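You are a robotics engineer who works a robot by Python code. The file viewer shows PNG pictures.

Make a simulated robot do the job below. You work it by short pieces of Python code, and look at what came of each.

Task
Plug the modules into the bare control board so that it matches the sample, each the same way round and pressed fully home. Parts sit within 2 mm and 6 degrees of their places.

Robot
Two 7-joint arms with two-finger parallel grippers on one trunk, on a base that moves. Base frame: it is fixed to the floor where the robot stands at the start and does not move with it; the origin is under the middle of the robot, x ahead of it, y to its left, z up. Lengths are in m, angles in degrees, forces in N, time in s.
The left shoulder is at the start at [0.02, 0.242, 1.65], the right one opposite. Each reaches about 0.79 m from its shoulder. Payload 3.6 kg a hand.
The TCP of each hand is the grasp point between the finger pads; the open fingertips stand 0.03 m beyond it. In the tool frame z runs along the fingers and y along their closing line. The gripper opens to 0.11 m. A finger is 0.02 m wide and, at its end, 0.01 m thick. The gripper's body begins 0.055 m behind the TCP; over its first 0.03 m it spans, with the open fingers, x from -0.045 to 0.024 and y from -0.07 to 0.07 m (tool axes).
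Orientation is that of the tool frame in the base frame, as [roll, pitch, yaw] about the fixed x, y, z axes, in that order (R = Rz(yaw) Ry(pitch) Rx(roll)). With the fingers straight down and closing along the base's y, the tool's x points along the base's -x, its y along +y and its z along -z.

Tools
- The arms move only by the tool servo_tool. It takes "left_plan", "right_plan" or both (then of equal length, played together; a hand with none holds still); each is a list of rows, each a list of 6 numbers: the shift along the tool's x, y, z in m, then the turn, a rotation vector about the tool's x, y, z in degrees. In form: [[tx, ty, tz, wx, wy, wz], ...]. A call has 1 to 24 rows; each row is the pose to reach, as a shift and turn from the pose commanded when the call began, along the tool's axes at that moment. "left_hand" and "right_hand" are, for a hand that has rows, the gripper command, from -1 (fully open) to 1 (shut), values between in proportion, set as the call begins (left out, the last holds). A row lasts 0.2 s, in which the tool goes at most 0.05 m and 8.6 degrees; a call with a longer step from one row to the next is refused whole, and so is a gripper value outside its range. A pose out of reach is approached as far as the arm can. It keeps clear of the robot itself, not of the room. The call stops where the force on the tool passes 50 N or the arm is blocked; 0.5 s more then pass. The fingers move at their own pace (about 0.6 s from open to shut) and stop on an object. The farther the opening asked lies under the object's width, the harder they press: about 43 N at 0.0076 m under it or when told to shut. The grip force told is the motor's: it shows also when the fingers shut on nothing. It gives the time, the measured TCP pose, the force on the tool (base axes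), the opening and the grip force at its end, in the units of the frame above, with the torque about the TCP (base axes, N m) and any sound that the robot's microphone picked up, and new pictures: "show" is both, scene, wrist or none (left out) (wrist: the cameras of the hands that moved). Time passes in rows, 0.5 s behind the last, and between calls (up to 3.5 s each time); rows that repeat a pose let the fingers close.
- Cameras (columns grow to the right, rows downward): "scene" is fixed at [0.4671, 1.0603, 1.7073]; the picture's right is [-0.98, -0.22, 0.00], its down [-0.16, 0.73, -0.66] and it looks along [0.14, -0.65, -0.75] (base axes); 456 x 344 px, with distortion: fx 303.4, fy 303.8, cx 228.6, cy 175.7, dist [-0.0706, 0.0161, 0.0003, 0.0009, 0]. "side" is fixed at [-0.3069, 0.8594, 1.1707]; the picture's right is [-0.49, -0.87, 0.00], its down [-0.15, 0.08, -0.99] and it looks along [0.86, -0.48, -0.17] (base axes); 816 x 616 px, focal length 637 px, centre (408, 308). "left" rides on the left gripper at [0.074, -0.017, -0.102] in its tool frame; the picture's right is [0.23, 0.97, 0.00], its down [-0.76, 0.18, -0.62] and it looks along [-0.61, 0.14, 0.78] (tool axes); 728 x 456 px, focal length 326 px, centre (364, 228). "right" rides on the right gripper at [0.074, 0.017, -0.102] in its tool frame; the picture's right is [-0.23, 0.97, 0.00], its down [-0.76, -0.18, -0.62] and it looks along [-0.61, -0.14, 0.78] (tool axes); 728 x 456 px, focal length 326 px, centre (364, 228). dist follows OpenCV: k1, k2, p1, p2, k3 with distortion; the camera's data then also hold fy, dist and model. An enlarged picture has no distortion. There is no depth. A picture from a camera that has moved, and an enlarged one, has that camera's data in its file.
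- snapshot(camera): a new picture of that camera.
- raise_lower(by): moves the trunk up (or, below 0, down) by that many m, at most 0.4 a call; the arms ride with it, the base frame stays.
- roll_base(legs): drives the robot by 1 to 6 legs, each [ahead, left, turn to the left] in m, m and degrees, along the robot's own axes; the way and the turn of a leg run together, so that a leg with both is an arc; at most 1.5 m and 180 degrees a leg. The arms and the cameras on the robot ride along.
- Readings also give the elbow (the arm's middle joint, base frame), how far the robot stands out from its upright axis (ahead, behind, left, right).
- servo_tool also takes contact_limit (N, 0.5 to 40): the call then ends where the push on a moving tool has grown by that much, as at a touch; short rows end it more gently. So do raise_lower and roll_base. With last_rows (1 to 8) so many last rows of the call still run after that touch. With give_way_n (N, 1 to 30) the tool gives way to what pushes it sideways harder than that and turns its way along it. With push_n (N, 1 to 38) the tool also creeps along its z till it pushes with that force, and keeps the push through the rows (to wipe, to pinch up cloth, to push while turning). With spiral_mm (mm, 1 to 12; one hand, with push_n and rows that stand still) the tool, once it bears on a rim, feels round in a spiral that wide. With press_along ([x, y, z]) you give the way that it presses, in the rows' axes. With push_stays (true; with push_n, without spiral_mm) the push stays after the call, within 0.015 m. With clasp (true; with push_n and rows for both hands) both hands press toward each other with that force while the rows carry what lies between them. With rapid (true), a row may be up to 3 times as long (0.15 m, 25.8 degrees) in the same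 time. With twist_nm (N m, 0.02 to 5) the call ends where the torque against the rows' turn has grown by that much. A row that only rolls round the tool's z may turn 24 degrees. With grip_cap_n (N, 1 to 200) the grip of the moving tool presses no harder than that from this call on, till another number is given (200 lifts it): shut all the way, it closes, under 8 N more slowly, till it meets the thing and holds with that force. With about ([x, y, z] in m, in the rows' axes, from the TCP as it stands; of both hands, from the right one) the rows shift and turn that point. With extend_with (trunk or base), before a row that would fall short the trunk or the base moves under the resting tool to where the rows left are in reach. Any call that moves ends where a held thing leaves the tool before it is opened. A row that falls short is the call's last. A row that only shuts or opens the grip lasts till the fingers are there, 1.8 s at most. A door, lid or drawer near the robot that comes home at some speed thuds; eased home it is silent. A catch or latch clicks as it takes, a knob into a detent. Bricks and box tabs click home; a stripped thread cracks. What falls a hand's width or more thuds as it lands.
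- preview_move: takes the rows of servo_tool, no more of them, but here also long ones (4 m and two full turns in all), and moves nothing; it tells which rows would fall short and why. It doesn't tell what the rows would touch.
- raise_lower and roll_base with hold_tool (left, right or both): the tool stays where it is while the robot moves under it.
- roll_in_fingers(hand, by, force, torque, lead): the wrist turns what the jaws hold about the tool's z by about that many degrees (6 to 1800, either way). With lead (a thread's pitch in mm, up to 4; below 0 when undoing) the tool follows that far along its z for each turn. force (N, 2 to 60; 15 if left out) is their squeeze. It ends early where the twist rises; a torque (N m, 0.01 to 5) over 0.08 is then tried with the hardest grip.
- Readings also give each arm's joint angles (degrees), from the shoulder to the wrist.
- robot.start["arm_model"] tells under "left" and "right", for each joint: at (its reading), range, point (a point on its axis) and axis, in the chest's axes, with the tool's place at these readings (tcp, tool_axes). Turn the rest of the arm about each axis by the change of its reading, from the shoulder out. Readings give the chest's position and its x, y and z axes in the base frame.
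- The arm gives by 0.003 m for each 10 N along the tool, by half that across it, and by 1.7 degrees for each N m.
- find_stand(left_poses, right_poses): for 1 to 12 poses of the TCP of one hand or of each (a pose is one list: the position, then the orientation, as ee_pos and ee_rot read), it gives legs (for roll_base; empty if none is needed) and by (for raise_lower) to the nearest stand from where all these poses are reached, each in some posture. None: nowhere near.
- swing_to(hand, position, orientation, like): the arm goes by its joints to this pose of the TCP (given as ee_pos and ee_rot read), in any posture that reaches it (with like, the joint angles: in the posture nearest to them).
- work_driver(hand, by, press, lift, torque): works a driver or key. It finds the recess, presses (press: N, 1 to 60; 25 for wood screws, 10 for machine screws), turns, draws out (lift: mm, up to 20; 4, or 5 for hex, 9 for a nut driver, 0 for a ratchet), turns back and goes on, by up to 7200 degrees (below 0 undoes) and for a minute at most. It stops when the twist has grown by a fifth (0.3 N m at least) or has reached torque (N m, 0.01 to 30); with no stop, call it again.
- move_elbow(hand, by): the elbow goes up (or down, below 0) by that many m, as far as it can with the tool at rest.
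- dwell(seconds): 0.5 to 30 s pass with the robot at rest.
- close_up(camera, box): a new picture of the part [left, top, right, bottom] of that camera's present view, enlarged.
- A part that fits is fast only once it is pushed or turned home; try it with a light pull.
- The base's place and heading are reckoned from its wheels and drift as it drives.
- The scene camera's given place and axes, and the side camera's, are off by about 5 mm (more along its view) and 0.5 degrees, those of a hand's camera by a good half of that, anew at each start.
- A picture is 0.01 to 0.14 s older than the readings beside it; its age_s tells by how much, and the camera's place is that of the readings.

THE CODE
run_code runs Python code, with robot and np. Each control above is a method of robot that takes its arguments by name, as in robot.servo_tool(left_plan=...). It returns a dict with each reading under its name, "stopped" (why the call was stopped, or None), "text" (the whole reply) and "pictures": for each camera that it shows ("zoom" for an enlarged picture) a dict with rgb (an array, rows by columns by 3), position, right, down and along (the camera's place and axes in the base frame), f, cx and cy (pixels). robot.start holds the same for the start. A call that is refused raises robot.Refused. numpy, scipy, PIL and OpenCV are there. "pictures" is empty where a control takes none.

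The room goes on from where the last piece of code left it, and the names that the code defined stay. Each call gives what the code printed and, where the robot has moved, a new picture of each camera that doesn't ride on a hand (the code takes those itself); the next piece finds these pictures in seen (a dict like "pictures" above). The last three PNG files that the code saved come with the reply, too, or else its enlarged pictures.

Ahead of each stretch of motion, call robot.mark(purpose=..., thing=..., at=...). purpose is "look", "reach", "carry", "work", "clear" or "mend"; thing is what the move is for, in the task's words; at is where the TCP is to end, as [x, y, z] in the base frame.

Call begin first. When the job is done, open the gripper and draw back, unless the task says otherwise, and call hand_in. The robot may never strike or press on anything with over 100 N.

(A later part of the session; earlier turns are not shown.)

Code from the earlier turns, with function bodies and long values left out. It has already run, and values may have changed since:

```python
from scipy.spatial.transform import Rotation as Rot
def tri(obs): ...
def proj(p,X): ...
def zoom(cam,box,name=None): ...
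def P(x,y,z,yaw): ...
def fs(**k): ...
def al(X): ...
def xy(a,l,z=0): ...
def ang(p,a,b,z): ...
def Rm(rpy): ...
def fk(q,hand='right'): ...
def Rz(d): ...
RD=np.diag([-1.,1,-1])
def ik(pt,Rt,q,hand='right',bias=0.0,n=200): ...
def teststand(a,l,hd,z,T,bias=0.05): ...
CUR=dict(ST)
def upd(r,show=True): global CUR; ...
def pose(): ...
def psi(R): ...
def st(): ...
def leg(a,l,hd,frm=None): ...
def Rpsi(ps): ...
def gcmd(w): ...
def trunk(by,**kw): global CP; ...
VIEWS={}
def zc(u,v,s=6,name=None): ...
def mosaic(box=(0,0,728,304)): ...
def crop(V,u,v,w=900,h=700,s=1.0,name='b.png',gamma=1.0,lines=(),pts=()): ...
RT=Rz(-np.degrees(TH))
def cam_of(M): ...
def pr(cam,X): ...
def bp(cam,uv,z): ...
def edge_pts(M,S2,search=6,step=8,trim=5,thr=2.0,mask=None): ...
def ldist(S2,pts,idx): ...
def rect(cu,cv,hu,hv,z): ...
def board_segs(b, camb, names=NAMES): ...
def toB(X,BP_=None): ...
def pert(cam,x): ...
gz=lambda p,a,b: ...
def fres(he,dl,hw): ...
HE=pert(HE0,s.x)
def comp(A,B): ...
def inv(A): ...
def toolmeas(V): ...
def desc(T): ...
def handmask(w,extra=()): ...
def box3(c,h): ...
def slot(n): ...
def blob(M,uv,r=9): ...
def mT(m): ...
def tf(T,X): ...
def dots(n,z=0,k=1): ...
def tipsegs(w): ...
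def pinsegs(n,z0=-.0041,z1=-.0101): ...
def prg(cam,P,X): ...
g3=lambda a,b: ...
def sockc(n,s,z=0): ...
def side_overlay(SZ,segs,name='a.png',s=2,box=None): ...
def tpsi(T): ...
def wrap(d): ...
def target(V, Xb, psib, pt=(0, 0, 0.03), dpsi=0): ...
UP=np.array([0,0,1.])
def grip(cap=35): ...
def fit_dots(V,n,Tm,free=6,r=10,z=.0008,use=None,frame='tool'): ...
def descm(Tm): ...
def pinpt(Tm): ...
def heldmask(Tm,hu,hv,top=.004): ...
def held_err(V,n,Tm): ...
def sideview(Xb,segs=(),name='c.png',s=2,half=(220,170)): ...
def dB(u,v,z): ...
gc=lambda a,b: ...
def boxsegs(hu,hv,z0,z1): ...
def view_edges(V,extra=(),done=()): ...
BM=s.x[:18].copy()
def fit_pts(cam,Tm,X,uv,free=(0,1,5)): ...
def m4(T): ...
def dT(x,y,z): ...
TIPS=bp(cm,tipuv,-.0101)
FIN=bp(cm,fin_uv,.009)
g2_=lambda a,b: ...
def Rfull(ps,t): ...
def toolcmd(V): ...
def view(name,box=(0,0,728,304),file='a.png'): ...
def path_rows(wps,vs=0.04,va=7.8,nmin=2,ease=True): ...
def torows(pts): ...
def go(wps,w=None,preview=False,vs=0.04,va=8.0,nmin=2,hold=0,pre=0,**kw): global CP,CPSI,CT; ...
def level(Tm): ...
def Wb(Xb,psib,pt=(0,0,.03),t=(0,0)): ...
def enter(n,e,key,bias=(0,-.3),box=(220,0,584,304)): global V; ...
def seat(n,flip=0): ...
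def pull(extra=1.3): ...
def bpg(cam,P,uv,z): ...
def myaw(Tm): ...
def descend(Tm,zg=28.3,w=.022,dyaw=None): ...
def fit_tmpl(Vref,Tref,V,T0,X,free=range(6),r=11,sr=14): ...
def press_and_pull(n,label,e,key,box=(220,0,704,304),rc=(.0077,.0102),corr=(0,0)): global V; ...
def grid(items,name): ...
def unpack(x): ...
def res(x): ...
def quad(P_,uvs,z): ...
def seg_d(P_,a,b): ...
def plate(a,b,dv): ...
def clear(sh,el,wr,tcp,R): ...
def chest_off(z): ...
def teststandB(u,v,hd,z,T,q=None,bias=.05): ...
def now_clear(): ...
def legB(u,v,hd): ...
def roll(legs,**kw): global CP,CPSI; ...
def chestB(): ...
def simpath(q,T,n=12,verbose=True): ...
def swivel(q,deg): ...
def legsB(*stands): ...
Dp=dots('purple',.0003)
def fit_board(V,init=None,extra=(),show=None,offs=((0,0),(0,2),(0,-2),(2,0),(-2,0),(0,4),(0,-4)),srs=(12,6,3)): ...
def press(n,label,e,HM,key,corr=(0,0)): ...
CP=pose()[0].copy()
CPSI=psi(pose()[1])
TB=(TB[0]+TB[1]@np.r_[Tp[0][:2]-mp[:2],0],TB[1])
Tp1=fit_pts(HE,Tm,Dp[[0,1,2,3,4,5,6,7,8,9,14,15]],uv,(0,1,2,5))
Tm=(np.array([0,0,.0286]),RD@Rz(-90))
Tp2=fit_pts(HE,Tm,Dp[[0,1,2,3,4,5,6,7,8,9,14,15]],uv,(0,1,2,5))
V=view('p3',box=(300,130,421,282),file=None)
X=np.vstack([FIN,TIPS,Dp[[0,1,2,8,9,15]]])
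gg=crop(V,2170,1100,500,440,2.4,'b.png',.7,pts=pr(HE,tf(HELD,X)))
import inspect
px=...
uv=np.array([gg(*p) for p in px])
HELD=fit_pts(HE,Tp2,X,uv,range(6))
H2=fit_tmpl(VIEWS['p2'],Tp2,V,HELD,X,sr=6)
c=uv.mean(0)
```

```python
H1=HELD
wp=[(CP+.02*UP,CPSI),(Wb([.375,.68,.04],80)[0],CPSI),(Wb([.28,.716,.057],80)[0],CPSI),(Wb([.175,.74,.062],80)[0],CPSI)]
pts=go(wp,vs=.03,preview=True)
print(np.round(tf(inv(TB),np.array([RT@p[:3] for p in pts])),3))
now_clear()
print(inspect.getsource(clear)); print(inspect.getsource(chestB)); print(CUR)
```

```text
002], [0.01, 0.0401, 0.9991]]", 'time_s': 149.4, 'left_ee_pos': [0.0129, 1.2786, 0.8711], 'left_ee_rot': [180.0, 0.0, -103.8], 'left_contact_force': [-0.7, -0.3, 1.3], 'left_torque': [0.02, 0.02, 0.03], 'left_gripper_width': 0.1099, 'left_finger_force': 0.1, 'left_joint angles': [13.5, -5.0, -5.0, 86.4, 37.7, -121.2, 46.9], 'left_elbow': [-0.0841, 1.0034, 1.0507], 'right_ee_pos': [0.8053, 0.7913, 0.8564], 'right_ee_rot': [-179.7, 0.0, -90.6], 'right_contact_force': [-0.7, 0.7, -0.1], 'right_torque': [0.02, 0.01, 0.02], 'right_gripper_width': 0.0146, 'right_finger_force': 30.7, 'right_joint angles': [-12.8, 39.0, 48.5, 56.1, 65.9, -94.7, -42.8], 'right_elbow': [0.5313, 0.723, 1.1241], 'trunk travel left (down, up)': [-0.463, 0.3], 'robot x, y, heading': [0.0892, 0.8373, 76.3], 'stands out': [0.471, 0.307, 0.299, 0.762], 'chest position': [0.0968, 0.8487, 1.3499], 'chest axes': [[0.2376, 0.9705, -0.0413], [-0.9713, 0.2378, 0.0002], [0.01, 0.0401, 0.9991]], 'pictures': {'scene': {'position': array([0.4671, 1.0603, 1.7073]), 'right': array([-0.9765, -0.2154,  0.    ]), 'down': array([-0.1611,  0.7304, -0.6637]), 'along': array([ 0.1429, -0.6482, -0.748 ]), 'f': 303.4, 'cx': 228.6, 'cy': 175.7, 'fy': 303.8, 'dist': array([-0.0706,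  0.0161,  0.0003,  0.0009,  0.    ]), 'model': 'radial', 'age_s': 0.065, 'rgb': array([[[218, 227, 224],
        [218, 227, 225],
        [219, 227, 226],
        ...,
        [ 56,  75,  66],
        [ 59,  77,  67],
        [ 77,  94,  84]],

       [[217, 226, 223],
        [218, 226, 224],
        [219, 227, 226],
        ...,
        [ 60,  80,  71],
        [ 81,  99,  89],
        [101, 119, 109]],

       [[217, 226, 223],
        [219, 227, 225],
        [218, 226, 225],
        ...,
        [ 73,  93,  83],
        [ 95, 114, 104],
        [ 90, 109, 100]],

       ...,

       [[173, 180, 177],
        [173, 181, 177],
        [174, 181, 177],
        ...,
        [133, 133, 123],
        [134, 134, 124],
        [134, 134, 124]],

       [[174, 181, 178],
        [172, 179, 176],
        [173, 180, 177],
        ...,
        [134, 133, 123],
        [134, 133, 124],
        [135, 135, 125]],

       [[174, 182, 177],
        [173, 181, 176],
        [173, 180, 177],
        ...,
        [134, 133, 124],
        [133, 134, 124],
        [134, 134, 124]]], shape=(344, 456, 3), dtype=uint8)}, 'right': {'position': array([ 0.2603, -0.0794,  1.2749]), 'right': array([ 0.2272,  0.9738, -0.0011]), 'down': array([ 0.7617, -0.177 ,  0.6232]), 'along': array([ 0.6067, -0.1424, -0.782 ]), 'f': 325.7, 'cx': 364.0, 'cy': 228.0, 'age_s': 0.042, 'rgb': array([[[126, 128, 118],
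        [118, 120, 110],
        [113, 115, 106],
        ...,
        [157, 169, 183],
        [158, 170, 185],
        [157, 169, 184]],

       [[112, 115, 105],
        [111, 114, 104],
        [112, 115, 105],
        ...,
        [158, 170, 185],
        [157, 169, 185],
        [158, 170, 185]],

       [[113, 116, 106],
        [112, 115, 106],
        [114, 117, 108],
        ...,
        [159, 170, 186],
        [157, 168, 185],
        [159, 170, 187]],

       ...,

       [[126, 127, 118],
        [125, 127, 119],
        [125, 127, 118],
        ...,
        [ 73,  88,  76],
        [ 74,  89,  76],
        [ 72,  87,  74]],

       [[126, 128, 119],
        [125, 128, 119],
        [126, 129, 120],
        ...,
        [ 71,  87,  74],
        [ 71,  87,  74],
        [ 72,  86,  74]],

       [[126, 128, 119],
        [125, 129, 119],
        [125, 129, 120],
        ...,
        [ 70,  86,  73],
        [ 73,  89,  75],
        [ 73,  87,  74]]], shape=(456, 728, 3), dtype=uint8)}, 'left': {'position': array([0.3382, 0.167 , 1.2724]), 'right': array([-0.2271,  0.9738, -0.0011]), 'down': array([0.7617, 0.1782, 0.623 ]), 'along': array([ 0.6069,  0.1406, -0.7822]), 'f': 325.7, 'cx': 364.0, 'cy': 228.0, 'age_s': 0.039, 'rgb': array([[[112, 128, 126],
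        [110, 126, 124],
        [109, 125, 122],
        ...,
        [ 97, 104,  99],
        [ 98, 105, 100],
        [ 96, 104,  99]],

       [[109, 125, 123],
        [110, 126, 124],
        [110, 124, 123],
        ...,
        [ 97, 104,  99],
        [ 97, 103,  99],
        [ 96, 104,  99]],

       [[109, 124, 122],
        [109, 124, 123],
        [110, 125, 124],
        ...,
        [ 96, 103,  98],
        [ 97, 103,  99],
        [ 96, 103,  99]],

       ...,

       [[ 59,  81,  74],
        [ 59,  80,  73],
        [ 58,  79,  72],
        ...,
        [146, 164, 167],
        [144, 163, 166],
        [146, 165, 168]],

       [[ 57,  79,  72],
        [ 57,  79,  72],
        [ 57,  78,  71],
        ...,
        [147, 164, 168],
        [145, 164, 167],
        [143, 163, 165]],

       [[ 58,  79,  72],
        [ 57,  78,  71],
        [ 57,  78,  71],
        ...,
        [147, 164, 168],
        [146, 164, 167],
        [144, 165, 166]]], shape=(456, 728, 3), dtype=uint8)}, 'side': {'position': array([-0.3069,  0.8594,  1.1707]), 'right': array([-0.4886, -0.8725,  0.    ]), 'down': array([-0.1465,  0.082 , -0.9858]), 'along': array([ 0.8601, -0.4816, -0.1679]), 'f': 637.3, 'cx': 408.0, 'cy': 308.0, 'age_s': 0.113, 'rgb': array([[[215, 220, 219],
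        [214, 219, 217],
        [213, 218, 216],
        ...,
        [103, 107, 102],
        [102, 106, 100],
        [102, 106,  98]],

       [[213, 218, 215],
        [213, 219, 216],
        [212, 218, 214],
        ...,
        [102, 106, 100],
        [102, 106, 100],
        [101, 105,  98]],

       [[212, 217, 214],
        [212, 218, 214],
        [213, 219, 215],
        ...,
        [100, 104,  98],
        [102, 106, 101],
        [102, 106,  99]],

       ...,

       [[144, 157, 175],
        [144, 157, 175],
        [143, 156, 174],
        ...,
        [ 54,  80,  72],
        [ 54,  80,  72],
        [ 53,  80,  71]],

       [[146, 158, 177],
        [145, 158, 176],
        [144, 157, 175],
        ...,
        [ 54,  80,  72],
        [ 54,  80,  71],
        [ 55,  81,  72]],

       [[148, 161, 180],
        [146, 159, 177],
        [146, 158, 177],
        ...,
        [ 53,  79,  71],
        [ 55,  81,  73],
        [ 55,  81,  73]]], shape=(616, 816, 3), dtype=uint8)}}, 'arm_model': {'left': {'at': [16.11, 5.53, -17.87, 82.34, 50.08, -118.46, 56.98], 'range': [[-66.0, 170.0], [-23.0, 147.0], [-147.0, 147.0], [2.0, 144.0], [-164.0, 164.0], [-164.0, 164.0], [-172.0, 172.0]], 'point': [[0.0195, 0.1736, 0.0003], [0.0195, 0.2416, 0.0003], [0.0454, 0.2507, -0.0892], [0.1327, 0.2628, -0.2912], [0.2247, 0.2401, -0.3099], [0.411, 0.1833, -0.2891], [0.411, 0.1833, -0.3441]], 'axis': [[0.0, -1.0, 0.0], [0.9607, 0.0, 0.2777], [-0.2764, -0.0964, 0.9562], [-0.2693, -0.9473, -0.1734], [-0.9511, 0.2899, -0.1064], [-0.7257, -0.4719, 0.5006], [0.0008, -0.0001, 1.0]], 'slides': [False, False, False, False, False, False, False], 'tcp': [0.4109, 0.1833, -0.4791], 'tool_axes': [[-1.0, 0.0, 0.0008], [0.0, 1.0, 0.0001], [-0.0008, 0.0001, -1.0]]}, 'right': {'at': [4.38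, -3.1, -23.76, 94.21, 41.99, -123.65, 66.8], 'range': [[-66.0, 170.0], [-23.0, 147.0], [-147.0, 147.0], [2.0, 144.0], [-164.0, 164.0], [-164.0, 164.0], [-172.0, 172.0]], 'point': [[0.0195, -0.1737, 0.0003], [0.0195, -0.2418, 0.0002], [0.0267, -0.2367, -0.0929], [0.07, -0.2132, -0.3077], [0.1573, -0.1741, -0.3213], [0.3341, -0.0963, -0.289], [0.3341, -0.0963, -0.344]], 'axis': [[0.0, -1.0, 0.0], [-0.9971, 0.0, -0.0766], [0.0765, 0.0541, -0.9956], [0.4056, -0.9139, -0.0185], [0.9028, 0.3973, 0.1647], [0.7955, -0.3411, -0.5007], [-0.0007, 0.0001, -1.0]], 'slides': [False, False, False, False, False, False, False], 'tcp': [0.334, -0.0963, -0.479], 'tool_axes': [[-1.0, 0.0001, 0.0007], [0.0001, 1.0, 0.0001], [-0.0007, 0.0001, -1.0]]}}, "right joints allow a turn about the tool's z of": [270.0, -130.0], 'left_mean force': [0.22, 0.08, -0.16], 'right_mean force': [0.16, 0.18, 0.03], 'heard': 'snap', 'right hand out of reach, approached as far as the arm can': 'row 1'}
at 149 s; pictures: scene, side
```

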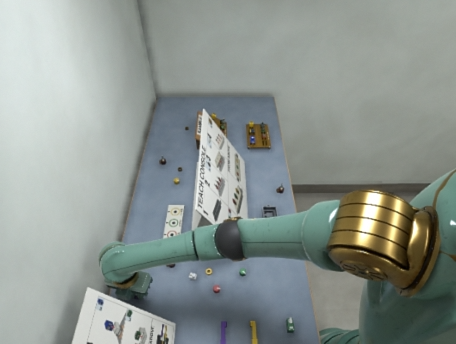

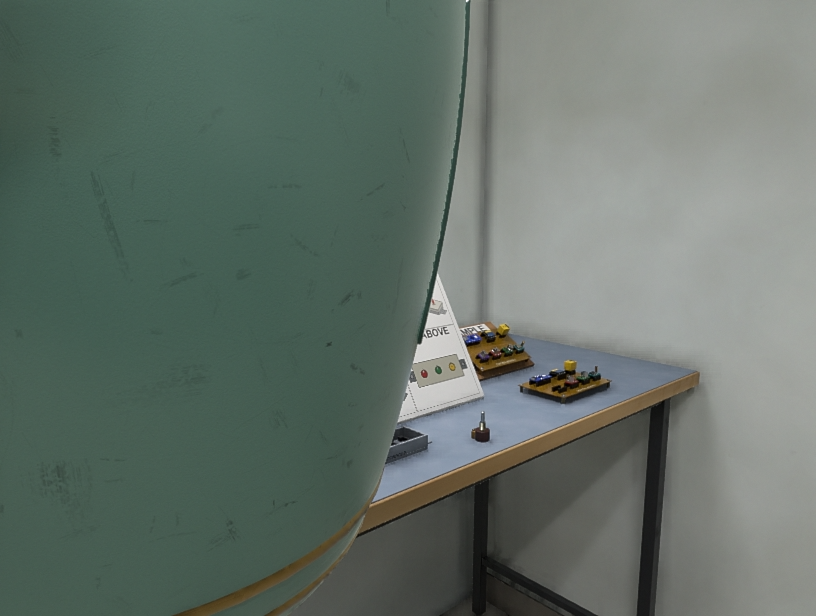

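```python
pts=go(wp,vs=.03,preview=True)
print(np.round(tf(inv(TB),np.array([RT@p[:3] for p in pts])),3))
now_clear()
for k,v in VIEWS.items():
    c=v['cur']
    if 'tb' in v: print(k,c['robot x, y, heading'],c['chest position'][2],c['right_joint angles'],np.round(v['tb'][0],3),round(tpsi(v['tb'])))
```

```text
11 every row is in reach
[[0.404 0.691 0.028]
 [0.391 0.686 0.051]
 [0.369 0.685 0.067]
 [0.344 0.692 0.075]
 [0.319 0.701 0.08 ]
 [0.294 0.71  0.084]
 [0.268 0.718 0.087]
 [0.241 0.725 0.089]
 [0.215 0.731 0.09 ]
 [0.188 0.737 0.091]
 [0.175 0.74  0.092]]
board frame: base [-0.2872  0.8776] 65.0 shoulder [-0.0498  0.8028  0.5073] elbow [0.1239 0.6787 0.2824] tcp [0.4059 0.6919 0.0147] {'fore': np.float64(0.031), 'upper': np.float64(0.089), 'body': np.float64(0.019), 'cam': np.float64(0.096), 'fing': np.float64(0.064), 'wall': np.float64(0.944)}
b1 [0.0598, 0.045, 73.1] 1.4508 [-10.4, -1.8, 23.1, 117.2, 53.0, -134.6, 70.7] [-0.049  0.165  0.159] 19
b2 [0.0598, 0.045, 73.1] 1.3493 [-10.5, -2.1, 23.6, 118.8, 53.4, -134.4, 70.2] [-0.049  0.165  0.06 ] 19
b3 [0.0598, 0.045, 73.1] 1.3492 [-13.3, 0.4, 20.7, 111.3, 46.4, -119.2, 67.0] [-0.052  0.16   0.014] 16
b4 [0.0598, 0.045, 73.1] 1.3492 [-13.1, 0.3, 20.7, 111.4, 46.4, -119.6, 67.2] [-0.052  0.162  0.016] 16
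b5 [0.0598, 0.045, 73.1] 1.3492 [-13.1, 0.3, 20.8, 111.4, 46.5, -119.6, 67.1] [-0.051  0.162  0.016] 16
b6 [0.0598, 0.045, 73.1] 1.3492 [-28.7, 23.3, 30.0, 110.0, 69.3, -110.2, -9.8] [0.027 0.041 0.042] 90
b7 [0.0598, 0.045, 73.1] 1.3493 [-28.3, 23.0, 29.4, 108.8, 67.8, -108.5, -11.4] [0.027 0.042 0.036] 90
b8 [0.0598, 0.045, 73.1] 1.3492 [-28.4, 22.9, 29.3, 108.5, 67.6, -108.0, -11.8] [0.027 0.041 0.034] 90
b9 [0.0598, 0.045, 73.1] 1.3501 [-27.7, 22.2, 29.6, 107.7, 66.8, -108.0, -12.6] [0.027 0.041 0.031] 90
b10 [0.0598, 0.0451, 73.1] 1.3492 [-28.0, 22.2, 29.5, 108.3, 66.9, -108.3, -11.8] [0.027 0.041 0.031] 90
y1 [0.0598, 0.045, 73.1] 1.35 [-28.4, 21.6, 54.7, 86.7, 69.1, -103.2, 19.1] [ 0.091 -0.121  0.019] 24
y2 [0.0598, 0.045, 73.1] 1.3496 [-37.9, 18.7, 43.5, 108.7, 71.9, -105.6, -25.9] [ 0.028 -0.052  0.045] 90
y3 [0.0598, 0.045, 73.1] 1.3489 [-37.5, 18.4, 43.1, 107.6, 70.8, -104.3, -27.0] [ 0.027 -0.053  0.039] 90
y4 [0.0598, 0.0451, 73.1] 1.3494 [-37.5, 18.3, 42.8, 107.0, 70.2, -103.1, -27.9] [ 0.027 -0.054  0.035] 90
g3 [0.0598, 0.045, 73.1] 1.3499 [-42.0, 12.6, 35.6, 119.5, 61.4, -100.4, -20.1] [-0.026 -0.019  0.041] 90
g4 [0.0598, 0.045, 73.1] 1.3499 [-41.5, 12.5, 35.1, 118.1, 60.3, -98.9, -21.1] [-0.025 -0.019  0.034] 90
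g5 [0.0598, 0.045, 73.1] 1.3497 [-41.3, 12.5, 34.8, 117.2, 59.8, -98.1, -21.6] [-0.025 -0.019  0.031] 90
g6 [0.0598, 0.045, 73.1] 1.3495 [-40.5, 13.7, 35.6, 116.3, 64.2, -101.9, -20.4] [-0.024 -0.02   0.033] 90
g7 [0.0598, 0.045, 73.1] 1.3505 [-40.1, 14.1, 35.3, 115.5, 64.3, -101.8, -20.5] [-0.024 -0.019  0.031] 90
g8 [0.0598, 0.045, 73.1] 1.3505 [-40.5, 14.3, 35.3, 116.0, 64.8, -102.2, -20.0] [-0.024 -0.019  0.032] 90
r6 [0.0598, 0.045, 73.1] 1.3508 [53.4, -12.8, 120.0, 117.7, -9.6, -97.0, 60.9] [-0.024  0.019  0.042] -90
r7 [0.0598, 0.045, 73.1] 1.3499 [52.9, -12.6, 120.1, 116.5, -9.6, -96.3, 61.0] [-0.023  0.018  0.037] -90
r8p [0.0598, 0.0451, 73.1] 1.3511 [52.3, -12.3, 120.3, 115.2, -9.6, -95.7, 61.1] [-0.023  0.018  0.032] -90
r8q [0.0598, 0.045, 73.1] 1.3511 [52.5, -12.5, 120.5, 115.7, -9.4, -95.8, 60.8] [-0.023  0.018  0.032] -90
t6 [0.058, 0.0228, 76.5] 1.349 [-39.3, 1.7, 47.5, 119.1, 61.1, -103.2, -31.7] [-0.028 -0.057  0.044] 90
t7 [0.0579, 0.0228, 76.5] 1.3491 [-38.8, 2.0, 47.0, 117.5, 60.0, -101.8, -32.6] [-0.026 -0.057  0.037] 90
t8p [0.0579, 0.0228, 76.5] 1.3501 [-38.5, 1.8, 46.5, 116.4, 58.6, -100.1, -33.6] [-0.026 -0.056  0.031] 90
t8q [0.058, 0.0228, 76.5] 1.3492 [-38.1, 1.3, 47.1, 116.8, 58.9, -101.3, -33.6] [-0.026 -0.056  0.031] 90
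d4 [0.0582, 0.0394, 76.5] 1.3501 [-39.5, 8.7, 51.2, 123.4, 78.5, -121.4, -16.0] [-0.007 -0.038  0.093] 88
d5 [0.0582, 0.0397, 76.5] 1.3496 [-30.8, 11.9, 46.1, 110.0, 68.5, -113.6, -23.8] [ 0.028 -0.013  0.041] 90
d6 [0.0582, 0.0397, 76.4] 1.3497 [-30.6, 11.6, 45.6, 109.4, 67.2, -112.4, -24.4] [ 0.027 -0.012  0.036] 90
d7p [0.0582, 0.0396, 76.4] 1.3489 [-30.4, 11.6, 45.3, 108.0, 66.4, -110.6, -25.9] [ 0.027 -0.013  0.031] 90
d7q [0.0582, 0.0397, 76.5] 1.3496 [-30.7, 11.9, 45.3, 108.3, 67.2, -111.4, -25.1] [ 0.028 -0.013  0.031] 90
at 149 s; pictures: scene, side
```

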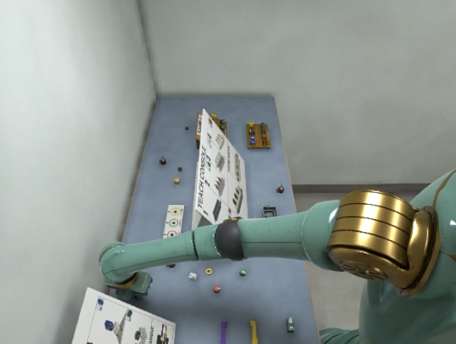

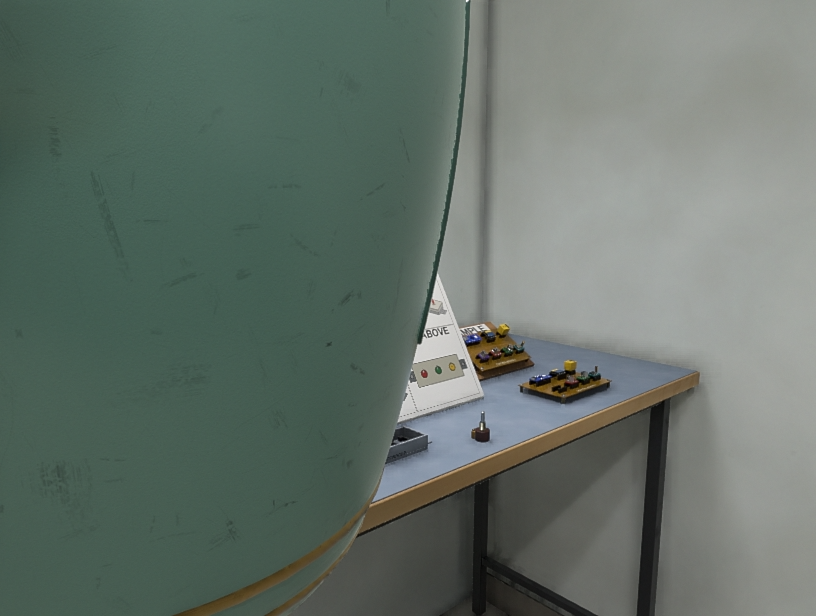

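```python
def mk(ws):
    return [(CP+.02*UP,CPSI)]+[(Wb([u,v,z],80)[0],CPSI-d) for u,v,z,d in ws]
for ws in ([(.375,.68,.04,0),(.32,.695,.055,22),(.27,.71,.06,100),(.2,.735,.062,168)],
           [(.375,.68,.04,0),(.31,.70,.055,22),(.25,.72,.06,95),(.175,.74,.062,168)],
           [(.375,.68,.04,0),(.31,.69,.055,22),(.29,.69,.06,95),(.27,.70,.062,168)],
           [(.375,.68,.04,0),(.31,.70,.055,22),(.26,.715,.06,95),(.175,.74,.062,150)]):
    pts=go(mk(ws),vs=.03,va=8.4,preview=True)
    I=inv(TB); w={}
    for p in pts:
        t=tf(I,RT@p[:3]); R=I[1]@RT@Rfull(p[3],p[4:]) if False else Rz(p[3]-np.degrees(np.arctan2(TB[1][1,0],TB[1][0,0])))@RD
        c=clear(np.array([-.05,.8,.5]),np.array([.0,.7,.3]),t-.19*R[:,2],t,R)
        for k in('body','cam','fing'): w.setdefault(k,[]).append(float(c[k]))
    print(w)
C=chestB()
for k in ('r6','d5'):
    q=VIEWS[k]['cur']['right_joint angles']; p,R,pp,_=fk(q); print(k,tf(C,p),tf(C,pp)[[1,3,5]])
```

```text
23 every row is in reach
{'body': [0.019, 0.031, 0.037, 0.04, 0.042, 0.045, 0.047, 0.048, 0.048, 0.048, 0.046, 0.044, 0.041, 0.04, 0.043, 0.048, 0.056, 0.065, 0.075, 0.083, 0.09, 0.095, 0.097], 'cam': [0.098, 0.105, 0.071, 0.049, 0.05, 0.046, 0.043, 0.053, 0.068, 0.084, 0.102, 0.119, 0.123, 0.122, 0.121, 0.12, 0.12, 0.12, 0.121, 0.122, 0.124, 0.127, 0.129], 'fing': [0.062, 0.066, 0.064, 0.056, 0.051, 0.048, 0.046, 0.044, 0.042, 0.041, 0.04, 0.039, 0.04, 0.042, 0.044, 0.048, 0.052, 0.057, 0.063, 0.069, 0.074, 0.08, 0.084]}
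23 every row is in reach
{'body': [0.019, 0.031, 0.037, 0.039, 0.043, 0.048, 0.052, 0.056, 0.059, 0.061, 0.062, 0.061, 0.06, 0.06, 0.061, 0.064, 0.071, 0.08, 0.088, 0.098, 0.11, 0.116, 0.118], 'cam': [0.098, 0.105, 0.071, 0.048, 0.048, 0.044, 0.045, 0.059, 0.075, 0.092, 0.112, 0.127, 0.134, 0.141, 0.141, 0.141, 0.141, 0.141, 0.142, 0.144, 0.146, 0.149, 0.151], 'fing': [0.062, 0.066, 0.063, 0.055, 0.051, 0.05, 0.05, 0.05, 0.05, 0.05, 0.051, 0.052, 0.053, 0.056, 0.059, 0.063, 0.067, 0.073, 0.08, 0.087, 0.094, 0.1, 0.103]}
23 every row is in reach
{'body': [0.019, 0.031, 0.039, 0.044, 0.049, 0.053, 0.054, 0.054, 0.051, 0.046, 0.04, 0.035, 0.032, 0.034, 0.04, 0.045, 0.049, 0.05, 0.05, 0.048, 0.046, 0.048, 0.05], 'cam': [0.098, 0.105, 0.07, 0.044, 0.042, 0.039, 0.035, 0.043, 0.056, 0.071, 0.087, 0.103, 0.112, 0.106, 0.101, 0.096, 0.091, 0.086, 0.082, 0.08, 0.076, 0.071, 0.068], 'fing': [0.062, 0.066, 0.065, 0.06, 0.058, 0.056, 0.054, 0.052, 0.049, 0.047, 0.045, 0.045, 0.045, 0.046, 0.047, 0.047, 0.047, 0.047, 0.049, 0.052, 0.056, 0.06, 0.062]}
21 every row is in reach
{'body': [0.019, 0.031, 0.037, 0.039, 0.043, 0.047, 0.051, 0.054, 0.056, 0.056, 0.056, 0.056, 0.055, 0.055, 0.058, 0.064, 0.073, 0.081, 0.09, 0.103, 0.111], 'cam': [0.098, 0.105, 0.071, 0.048, 0.049, 0.044, 0.044, 0.056, 0.072, 0.088, 0.106, 0.124, 0.13, 0.137, 0.139, 0.141, 0.144, 0.148, 0.153, 0.158, 0.161], 'fing': [0.062, 0.066, 0.064, 0.055, 0.051, 0.05, 0.049, 0.048, 0.047, 0.047, 0.046, 0.047, 0.049, 0.052, 0.057, 0.063, 0.07, 0.079, 0.088, 0.099, 0.104]}
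r6 [0.1768 0.8094 0.041 ] [[-0.0502  0.8025  0.5076]
 [ 0.0077  1.0313  0.3015]
 [ 0.1812  0.8107  0.231 ]]
d5 [0.2229 0.7574 0.0413] [[-0.0503  0.8024  0.5076]
 [-0.036   0.6327  0.2446]
 [ 0.2247  0.7577  0.2312]]
at 149 s; pictures: scene, side
```

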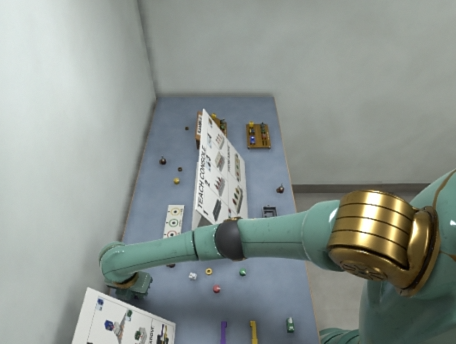

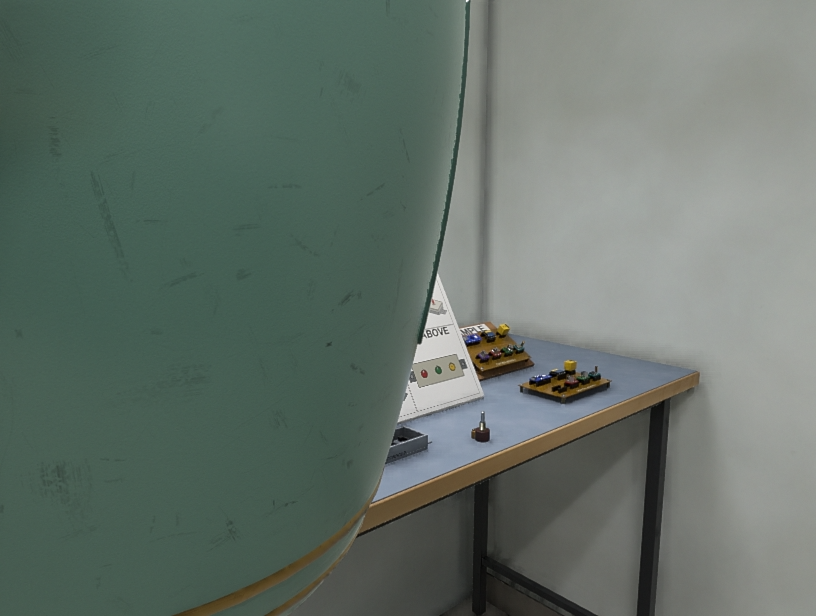

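```python
HELD=( (H1[0]+H2[0])/2, Rot.from_matrix([H1[1],H2[1]]).mean().as_matrix()); print(descm(HELD))
g,ps=Wb(slot('purple')+[0,0,-.002],-90,pinpt(HELD),level(HELD))
robot.mark(purpose='carry',thing='purple driver module',at=g.tolist())
r=go(mk([(.375,.68,.04,0),(.31,.70,.055,22),(.25,.72,.06,95),(.178,.75,.062,168)]),vs=.03,va=8.4)
now_clear()
V=view('p4',box=(220,76,584,304))
Hn=fit_tmpl(VIEWS['p3'],HELD,V,HELD,X,sr=6)
```

```text
in tool [-1.1  -0.1  27.52] yaw 0.07 tilt [ 0.11 -0.21]
t 154.3 stop None | al [0.735  0.6567 0.9331] psi -91.60 rot [179.4, -0.1, 101.3] F [1.2, -0.5, 0.5] w 0.0146 gf 31.2
   q [-19.9, -6.0, 62.4, 126.3, 72.0, -140.1, 153.8] elbow [0.4553 0.6215 1.0565] base [0.0892, 0.8373, 76.3] chest [0.2837 0.8071 1.3498] L [0.2979 1.2436 0.8711]
   EXTRA ["right joints allow a turn about the tool's z of: [0.0, -350.0]"]
   cmd [0.7354 0.6559 0.9337] -91.59 [0. 0.] meas-cmd mm [-0.4  0.8 -0.6]
board frame: base [-0.2872  0.8776] 65.0 shoulder [-0.0501  0.8043  0.5073] elbow [-0.101   0.7079  0.2148] tcp [0.1776 0.7508 0.0914] {'fore': np.float64(0.144), 'upper': np.float64(0.236), 'body': np.float64(0.117), 'cam': np.float64(0.149), 'fing': np.float64(0.099), 'wall': np.float64(0.973)}
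12 of 12 rms px 0.74 in tool [-1.47 -0.18 28.03] yaw -0.07 tilt [ 0.19 -0.25]
at 154 s; pictures: scene, side, a.png
```

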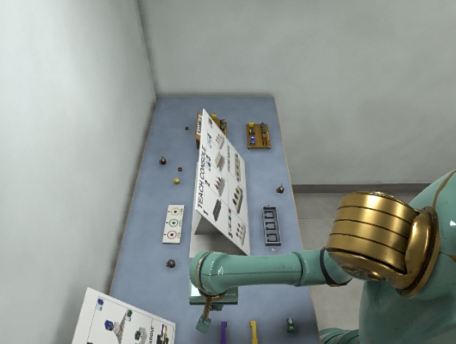

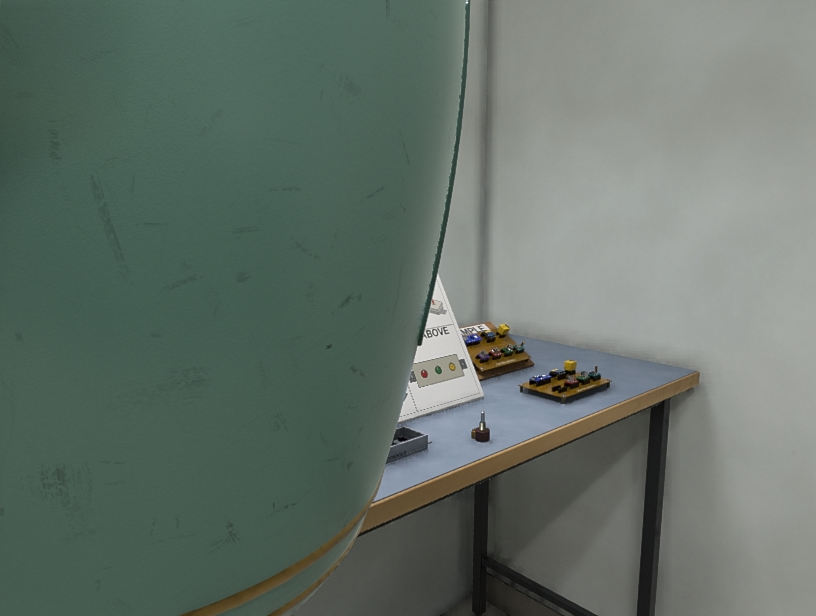

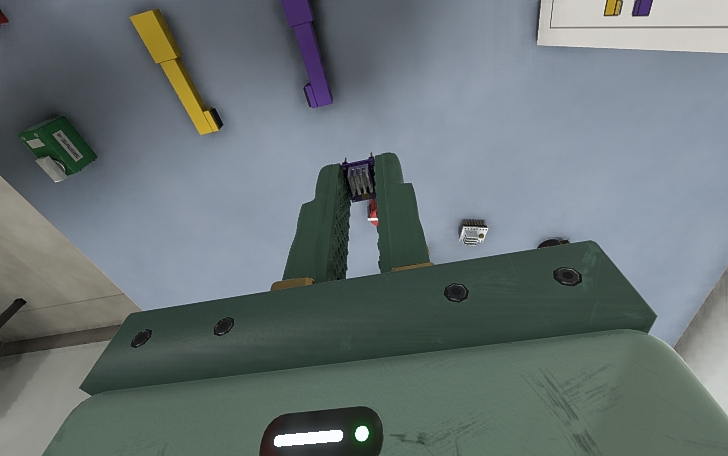

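```python
r=roll(legsB((-.465,.79,65),(-.49,.172,68)))
z=CP[2]; CP=pose()[0].copy(); CP[2]=z; CPSI=CPSI+wrap(psi(pose()[1])-CPSI)
HM=(.0078,.0102,.009)
V=view('p5',box=(100,0,704,304))
c0=comp(inv(TB),comp(toolcmd(V),HE)); S=board_segs(BM,c0[0]); c=pr(c0,np.zeros(3))
gg=crop(V,c[0],c[1],1500,1100,.8,'b.png',.7,lines=pr(c0,S))
```

```text
t 160.9 stop None | al [ 0.5198 -0.024   0.935 ] psi -88.50 rot [179.5, 0.2, 104.4] F [0.7, 0.9, 0.0] w 0.0146 gf 31.5
   q [-25.4, -2.7, 58.1, 126.4, 73.8, -136.0, 158.0] elbow [ 0.2484 -0.1052  1.0612] base [0.0346, 0.0943, 79.5] chest [0.0592 0.0995 1.349 ] L [0.0475 0.536  0.8712]
   cmd [ 0.5234 -0.0302  0.9337] -88.39 meas-cmd mm [-3.6  6.1  1.3] []
board frame: base [-0.4866  0.1598] 68.2 shoulder [-0.2504  0.1041  0.5065] elbow [-0.2879 -0.0242  0.2195] tcp [-0.0188  0.0644  0.0933] {'fore': np.float64(0.197), 'upper': np.float64(0.401), 'body': np.float64(0.111), 'cam': np.float64(0.134), 'fing': np.float64(0.111), 'wall': np.float64(0.241)}
b.png origin (1668, 690) scale 0.8
at 161 s; pictures: scene, side, a.png, b.png
```

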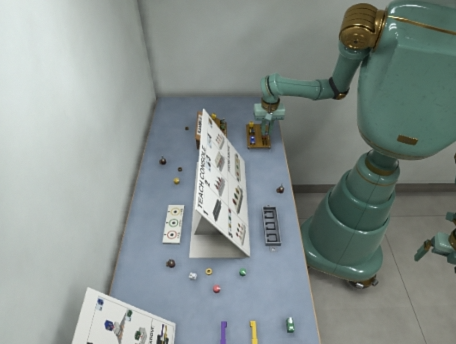

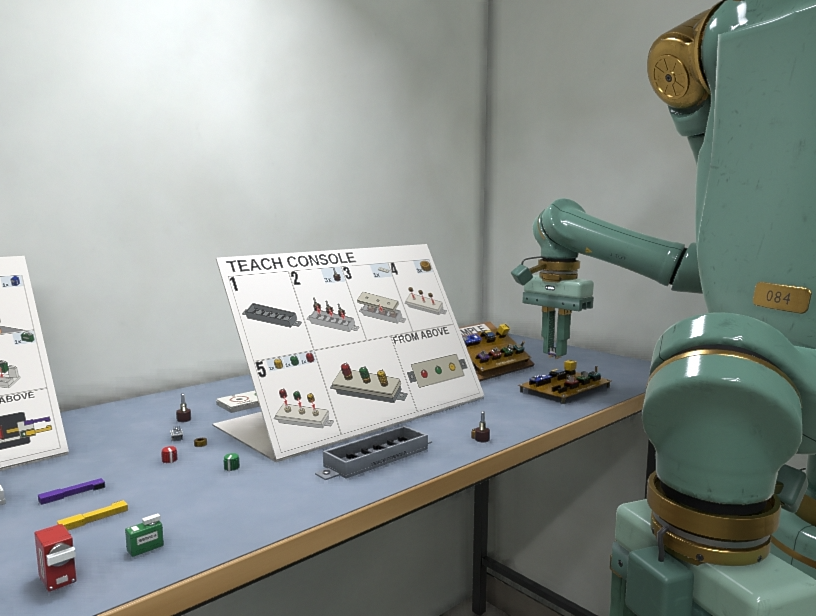

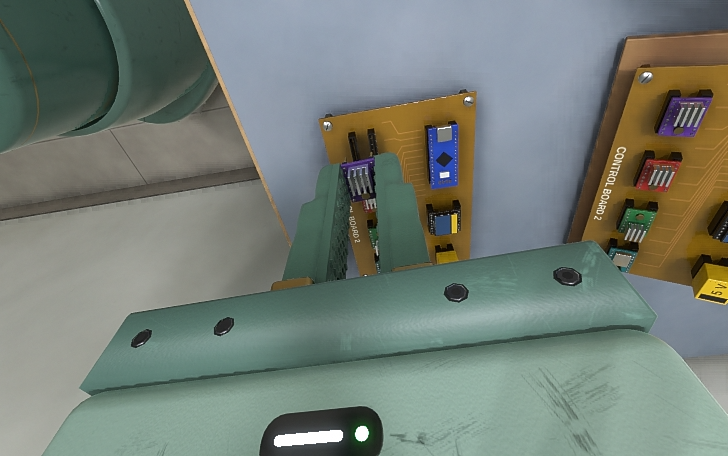

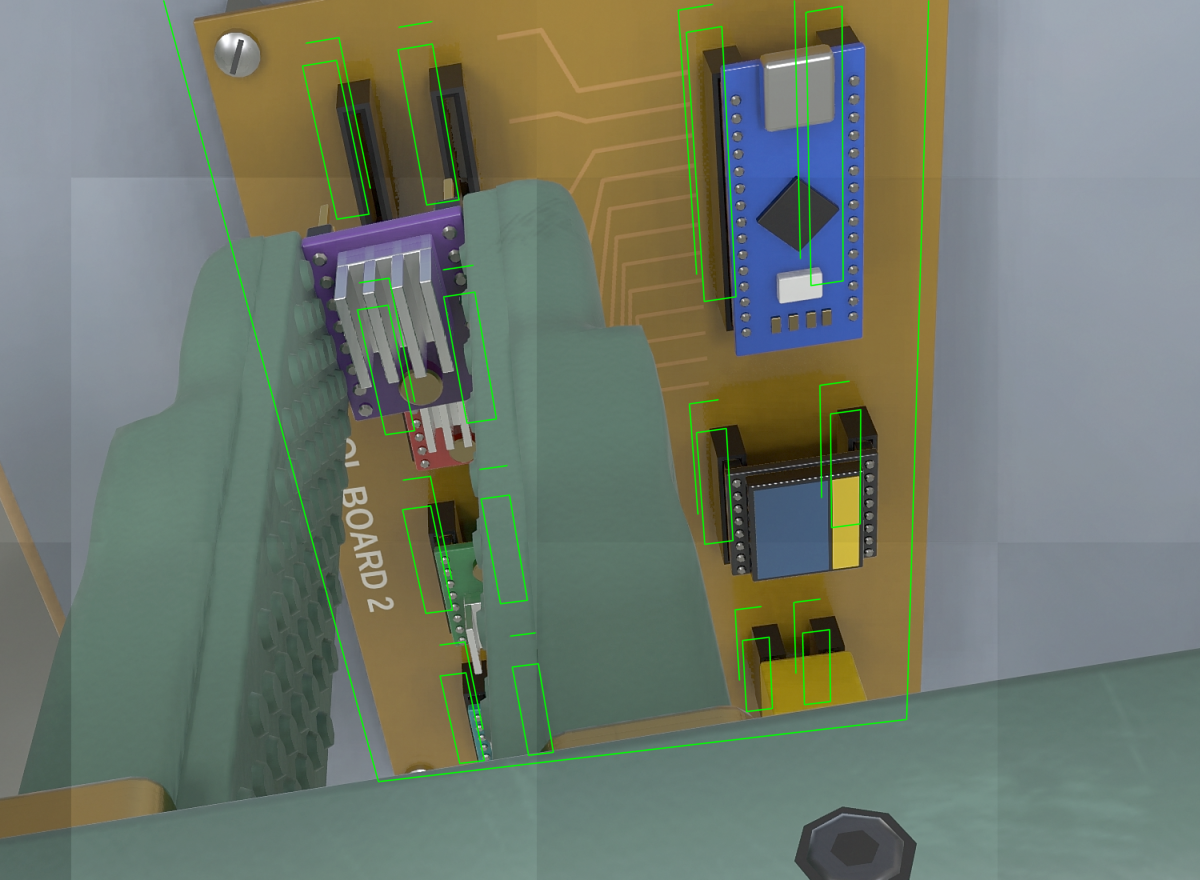

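```python
fit_board(V,init=(c0[0]+[-.0035,.008,0],c0[1]),extra=heldmask(HELD,*HM),show='a.png')
print(CUR['right_joint angles'],desc(V['tb']))
```

```text
board fit n 311 med 0.15 inl 0.87 tool in board [-22.88  71.93  92.71] psi -86.93 lean(top toward a,l) [-0.59  0.54] | cmd in board [-18.84  64.38  92.  ]
a.png origin (1246, 0) scale 0.45
[-25.4, -2.7, 58.1, 126.4, 73.8, -136.0, 158.0] [-22.88  71.93  92.71] psi -86.93 lean(top toward a,l) [-0.59  0.54]
at 161 s; pictures: a.png
```

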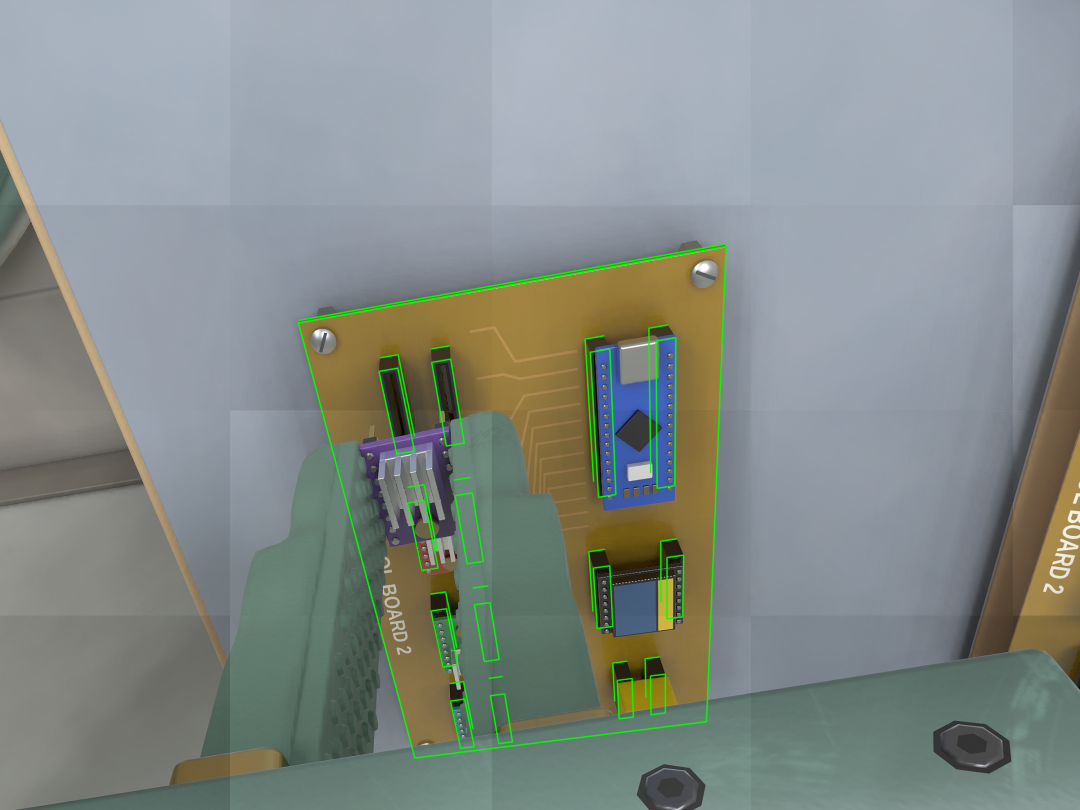

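```python
Rb=Rz(V['cpsi']-tpsi(V['tb'])); TB=(np.r_[(RT@V['cp']-Rb@V['tb'][0])[:2],TB[0][2]],Rb)
Hn=fit_tmpl(VIEWS['p3'],HELD,V,HELD,X,sr=6)
Hn2=fit_tmpl(VIEWS['p3'],HELD,V,HELD,X,sr=6,free=(0,1,5))
t=level(HELD); g,ps=Wb(slot('purple')+[0,0,.0045],-90,pinpt(HELD),t); print(t,ps,CPSI,slot('purple'))
go([(g+.015*UP+dB(0,2,0),ps,t),(g,ps,t),(g-.016*UP,ps,t)],vs=.015,preview=True);
```

```text
11 of 12 rms px 0.25 in tool [-1.07 -0.07 27.37] yaw 0.14 tilt [ 0.28 -0.23]
11 of 12 rms px 0.31 in tool [-1.17 -0.09 27.52] yaw 0.15 tilt [ 0.11 -0.21]
[ 0.2057 -0.1136] -91.56680622488642 -88.5 [-0.0239  0.055   0.    ]
6 every row is in reach
at 161 s; pictures: scene, side
```

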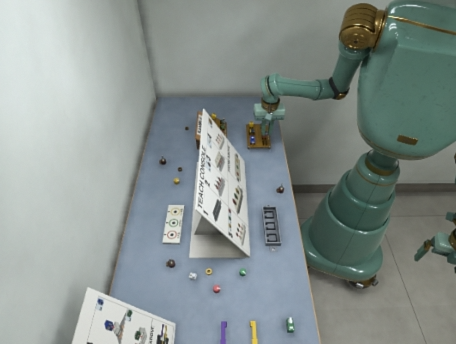

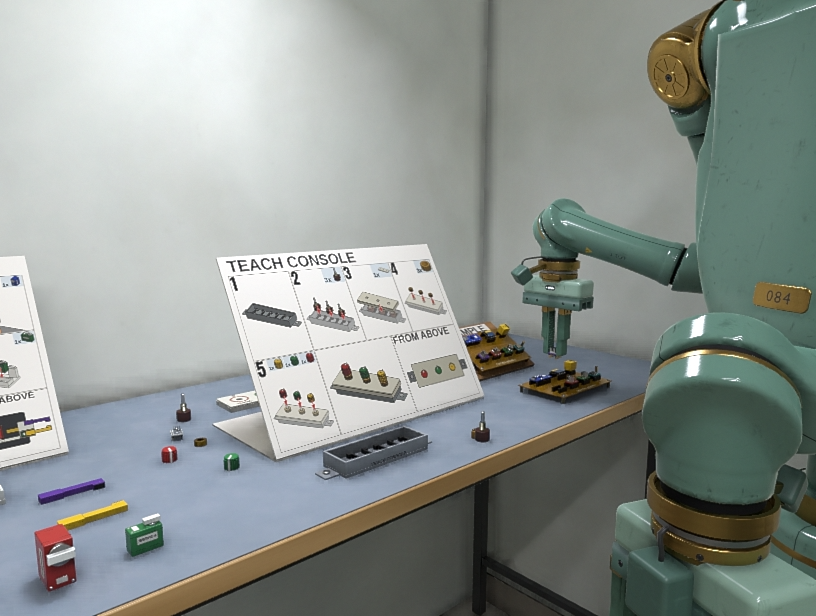

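```python
g,ps=Wb(slot('purple')+[0,0,.004],-90,pinpt(HELD),t)
go([(g+.015*UP+dB(0,2,0),ps,t),(g,ps,t)],vs=.012)
V=view('p6',box=(220,0,704,304),file=None)
fit_board(V,extra=heldmask(HELD,*HM),show='a.png')
e=held_err(V,'purple',HELD)*1e3
gg=crop(V,2160,1000,700,600,1.5,'b.png',.6,pts=pr(HE,tf(HELD,X)))
sideview(slot('purple')+[0,0,.005],tf(comp(V['tb'],HELD),rect(0,0,.0077,.0102,0)),s=3,half=(130,110));
```

```text
t 162.3 stop None | al [ 0.5201 -0.0405  0.8834] psi -91.30 rot [179.9, 0.2, 101.6] F [0.1, -0.3, 0.0] w 0.0146 gf 30.8
   q [-25.7, -4.6, 57.6, 117.1, 61.8, -119.7, 146.3] elbow [ 0.2352 -0.1008  1.0672] base [0.0345, 0.0945, 79.5] chest [0.0609 0.0997 1.3486] L [0.0478 0.5364 0.871 ]
   EXTRA ["right joints allow a turn about the tool's z of: [10.0, -350.0]"]
   cmd [ 0.5185 -0.0398  0.8833] -91.57 [ 0.21 -0.11] meas-cmd mm [ 1.6 -0.7  0.1]
board fit n 208 med 0.22 inl 0.76 tool in board [-23.62  56.74  42.14] psi -89.71 lean(top toward a,l) [-0.28  0.44] | cmd in board [-23.74  56.16  41.62]
a.png origin (1325, 0) scale 0.45
pin tips rel. slot mouth (mm) [0.45 0.37 4.52] yaw -179.64 tilt [-0.49  0.32]
b.png origin (1810, 700) scale 1.5
at 162 s; pictures: scene, side, a.png, b.png, c.png
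```

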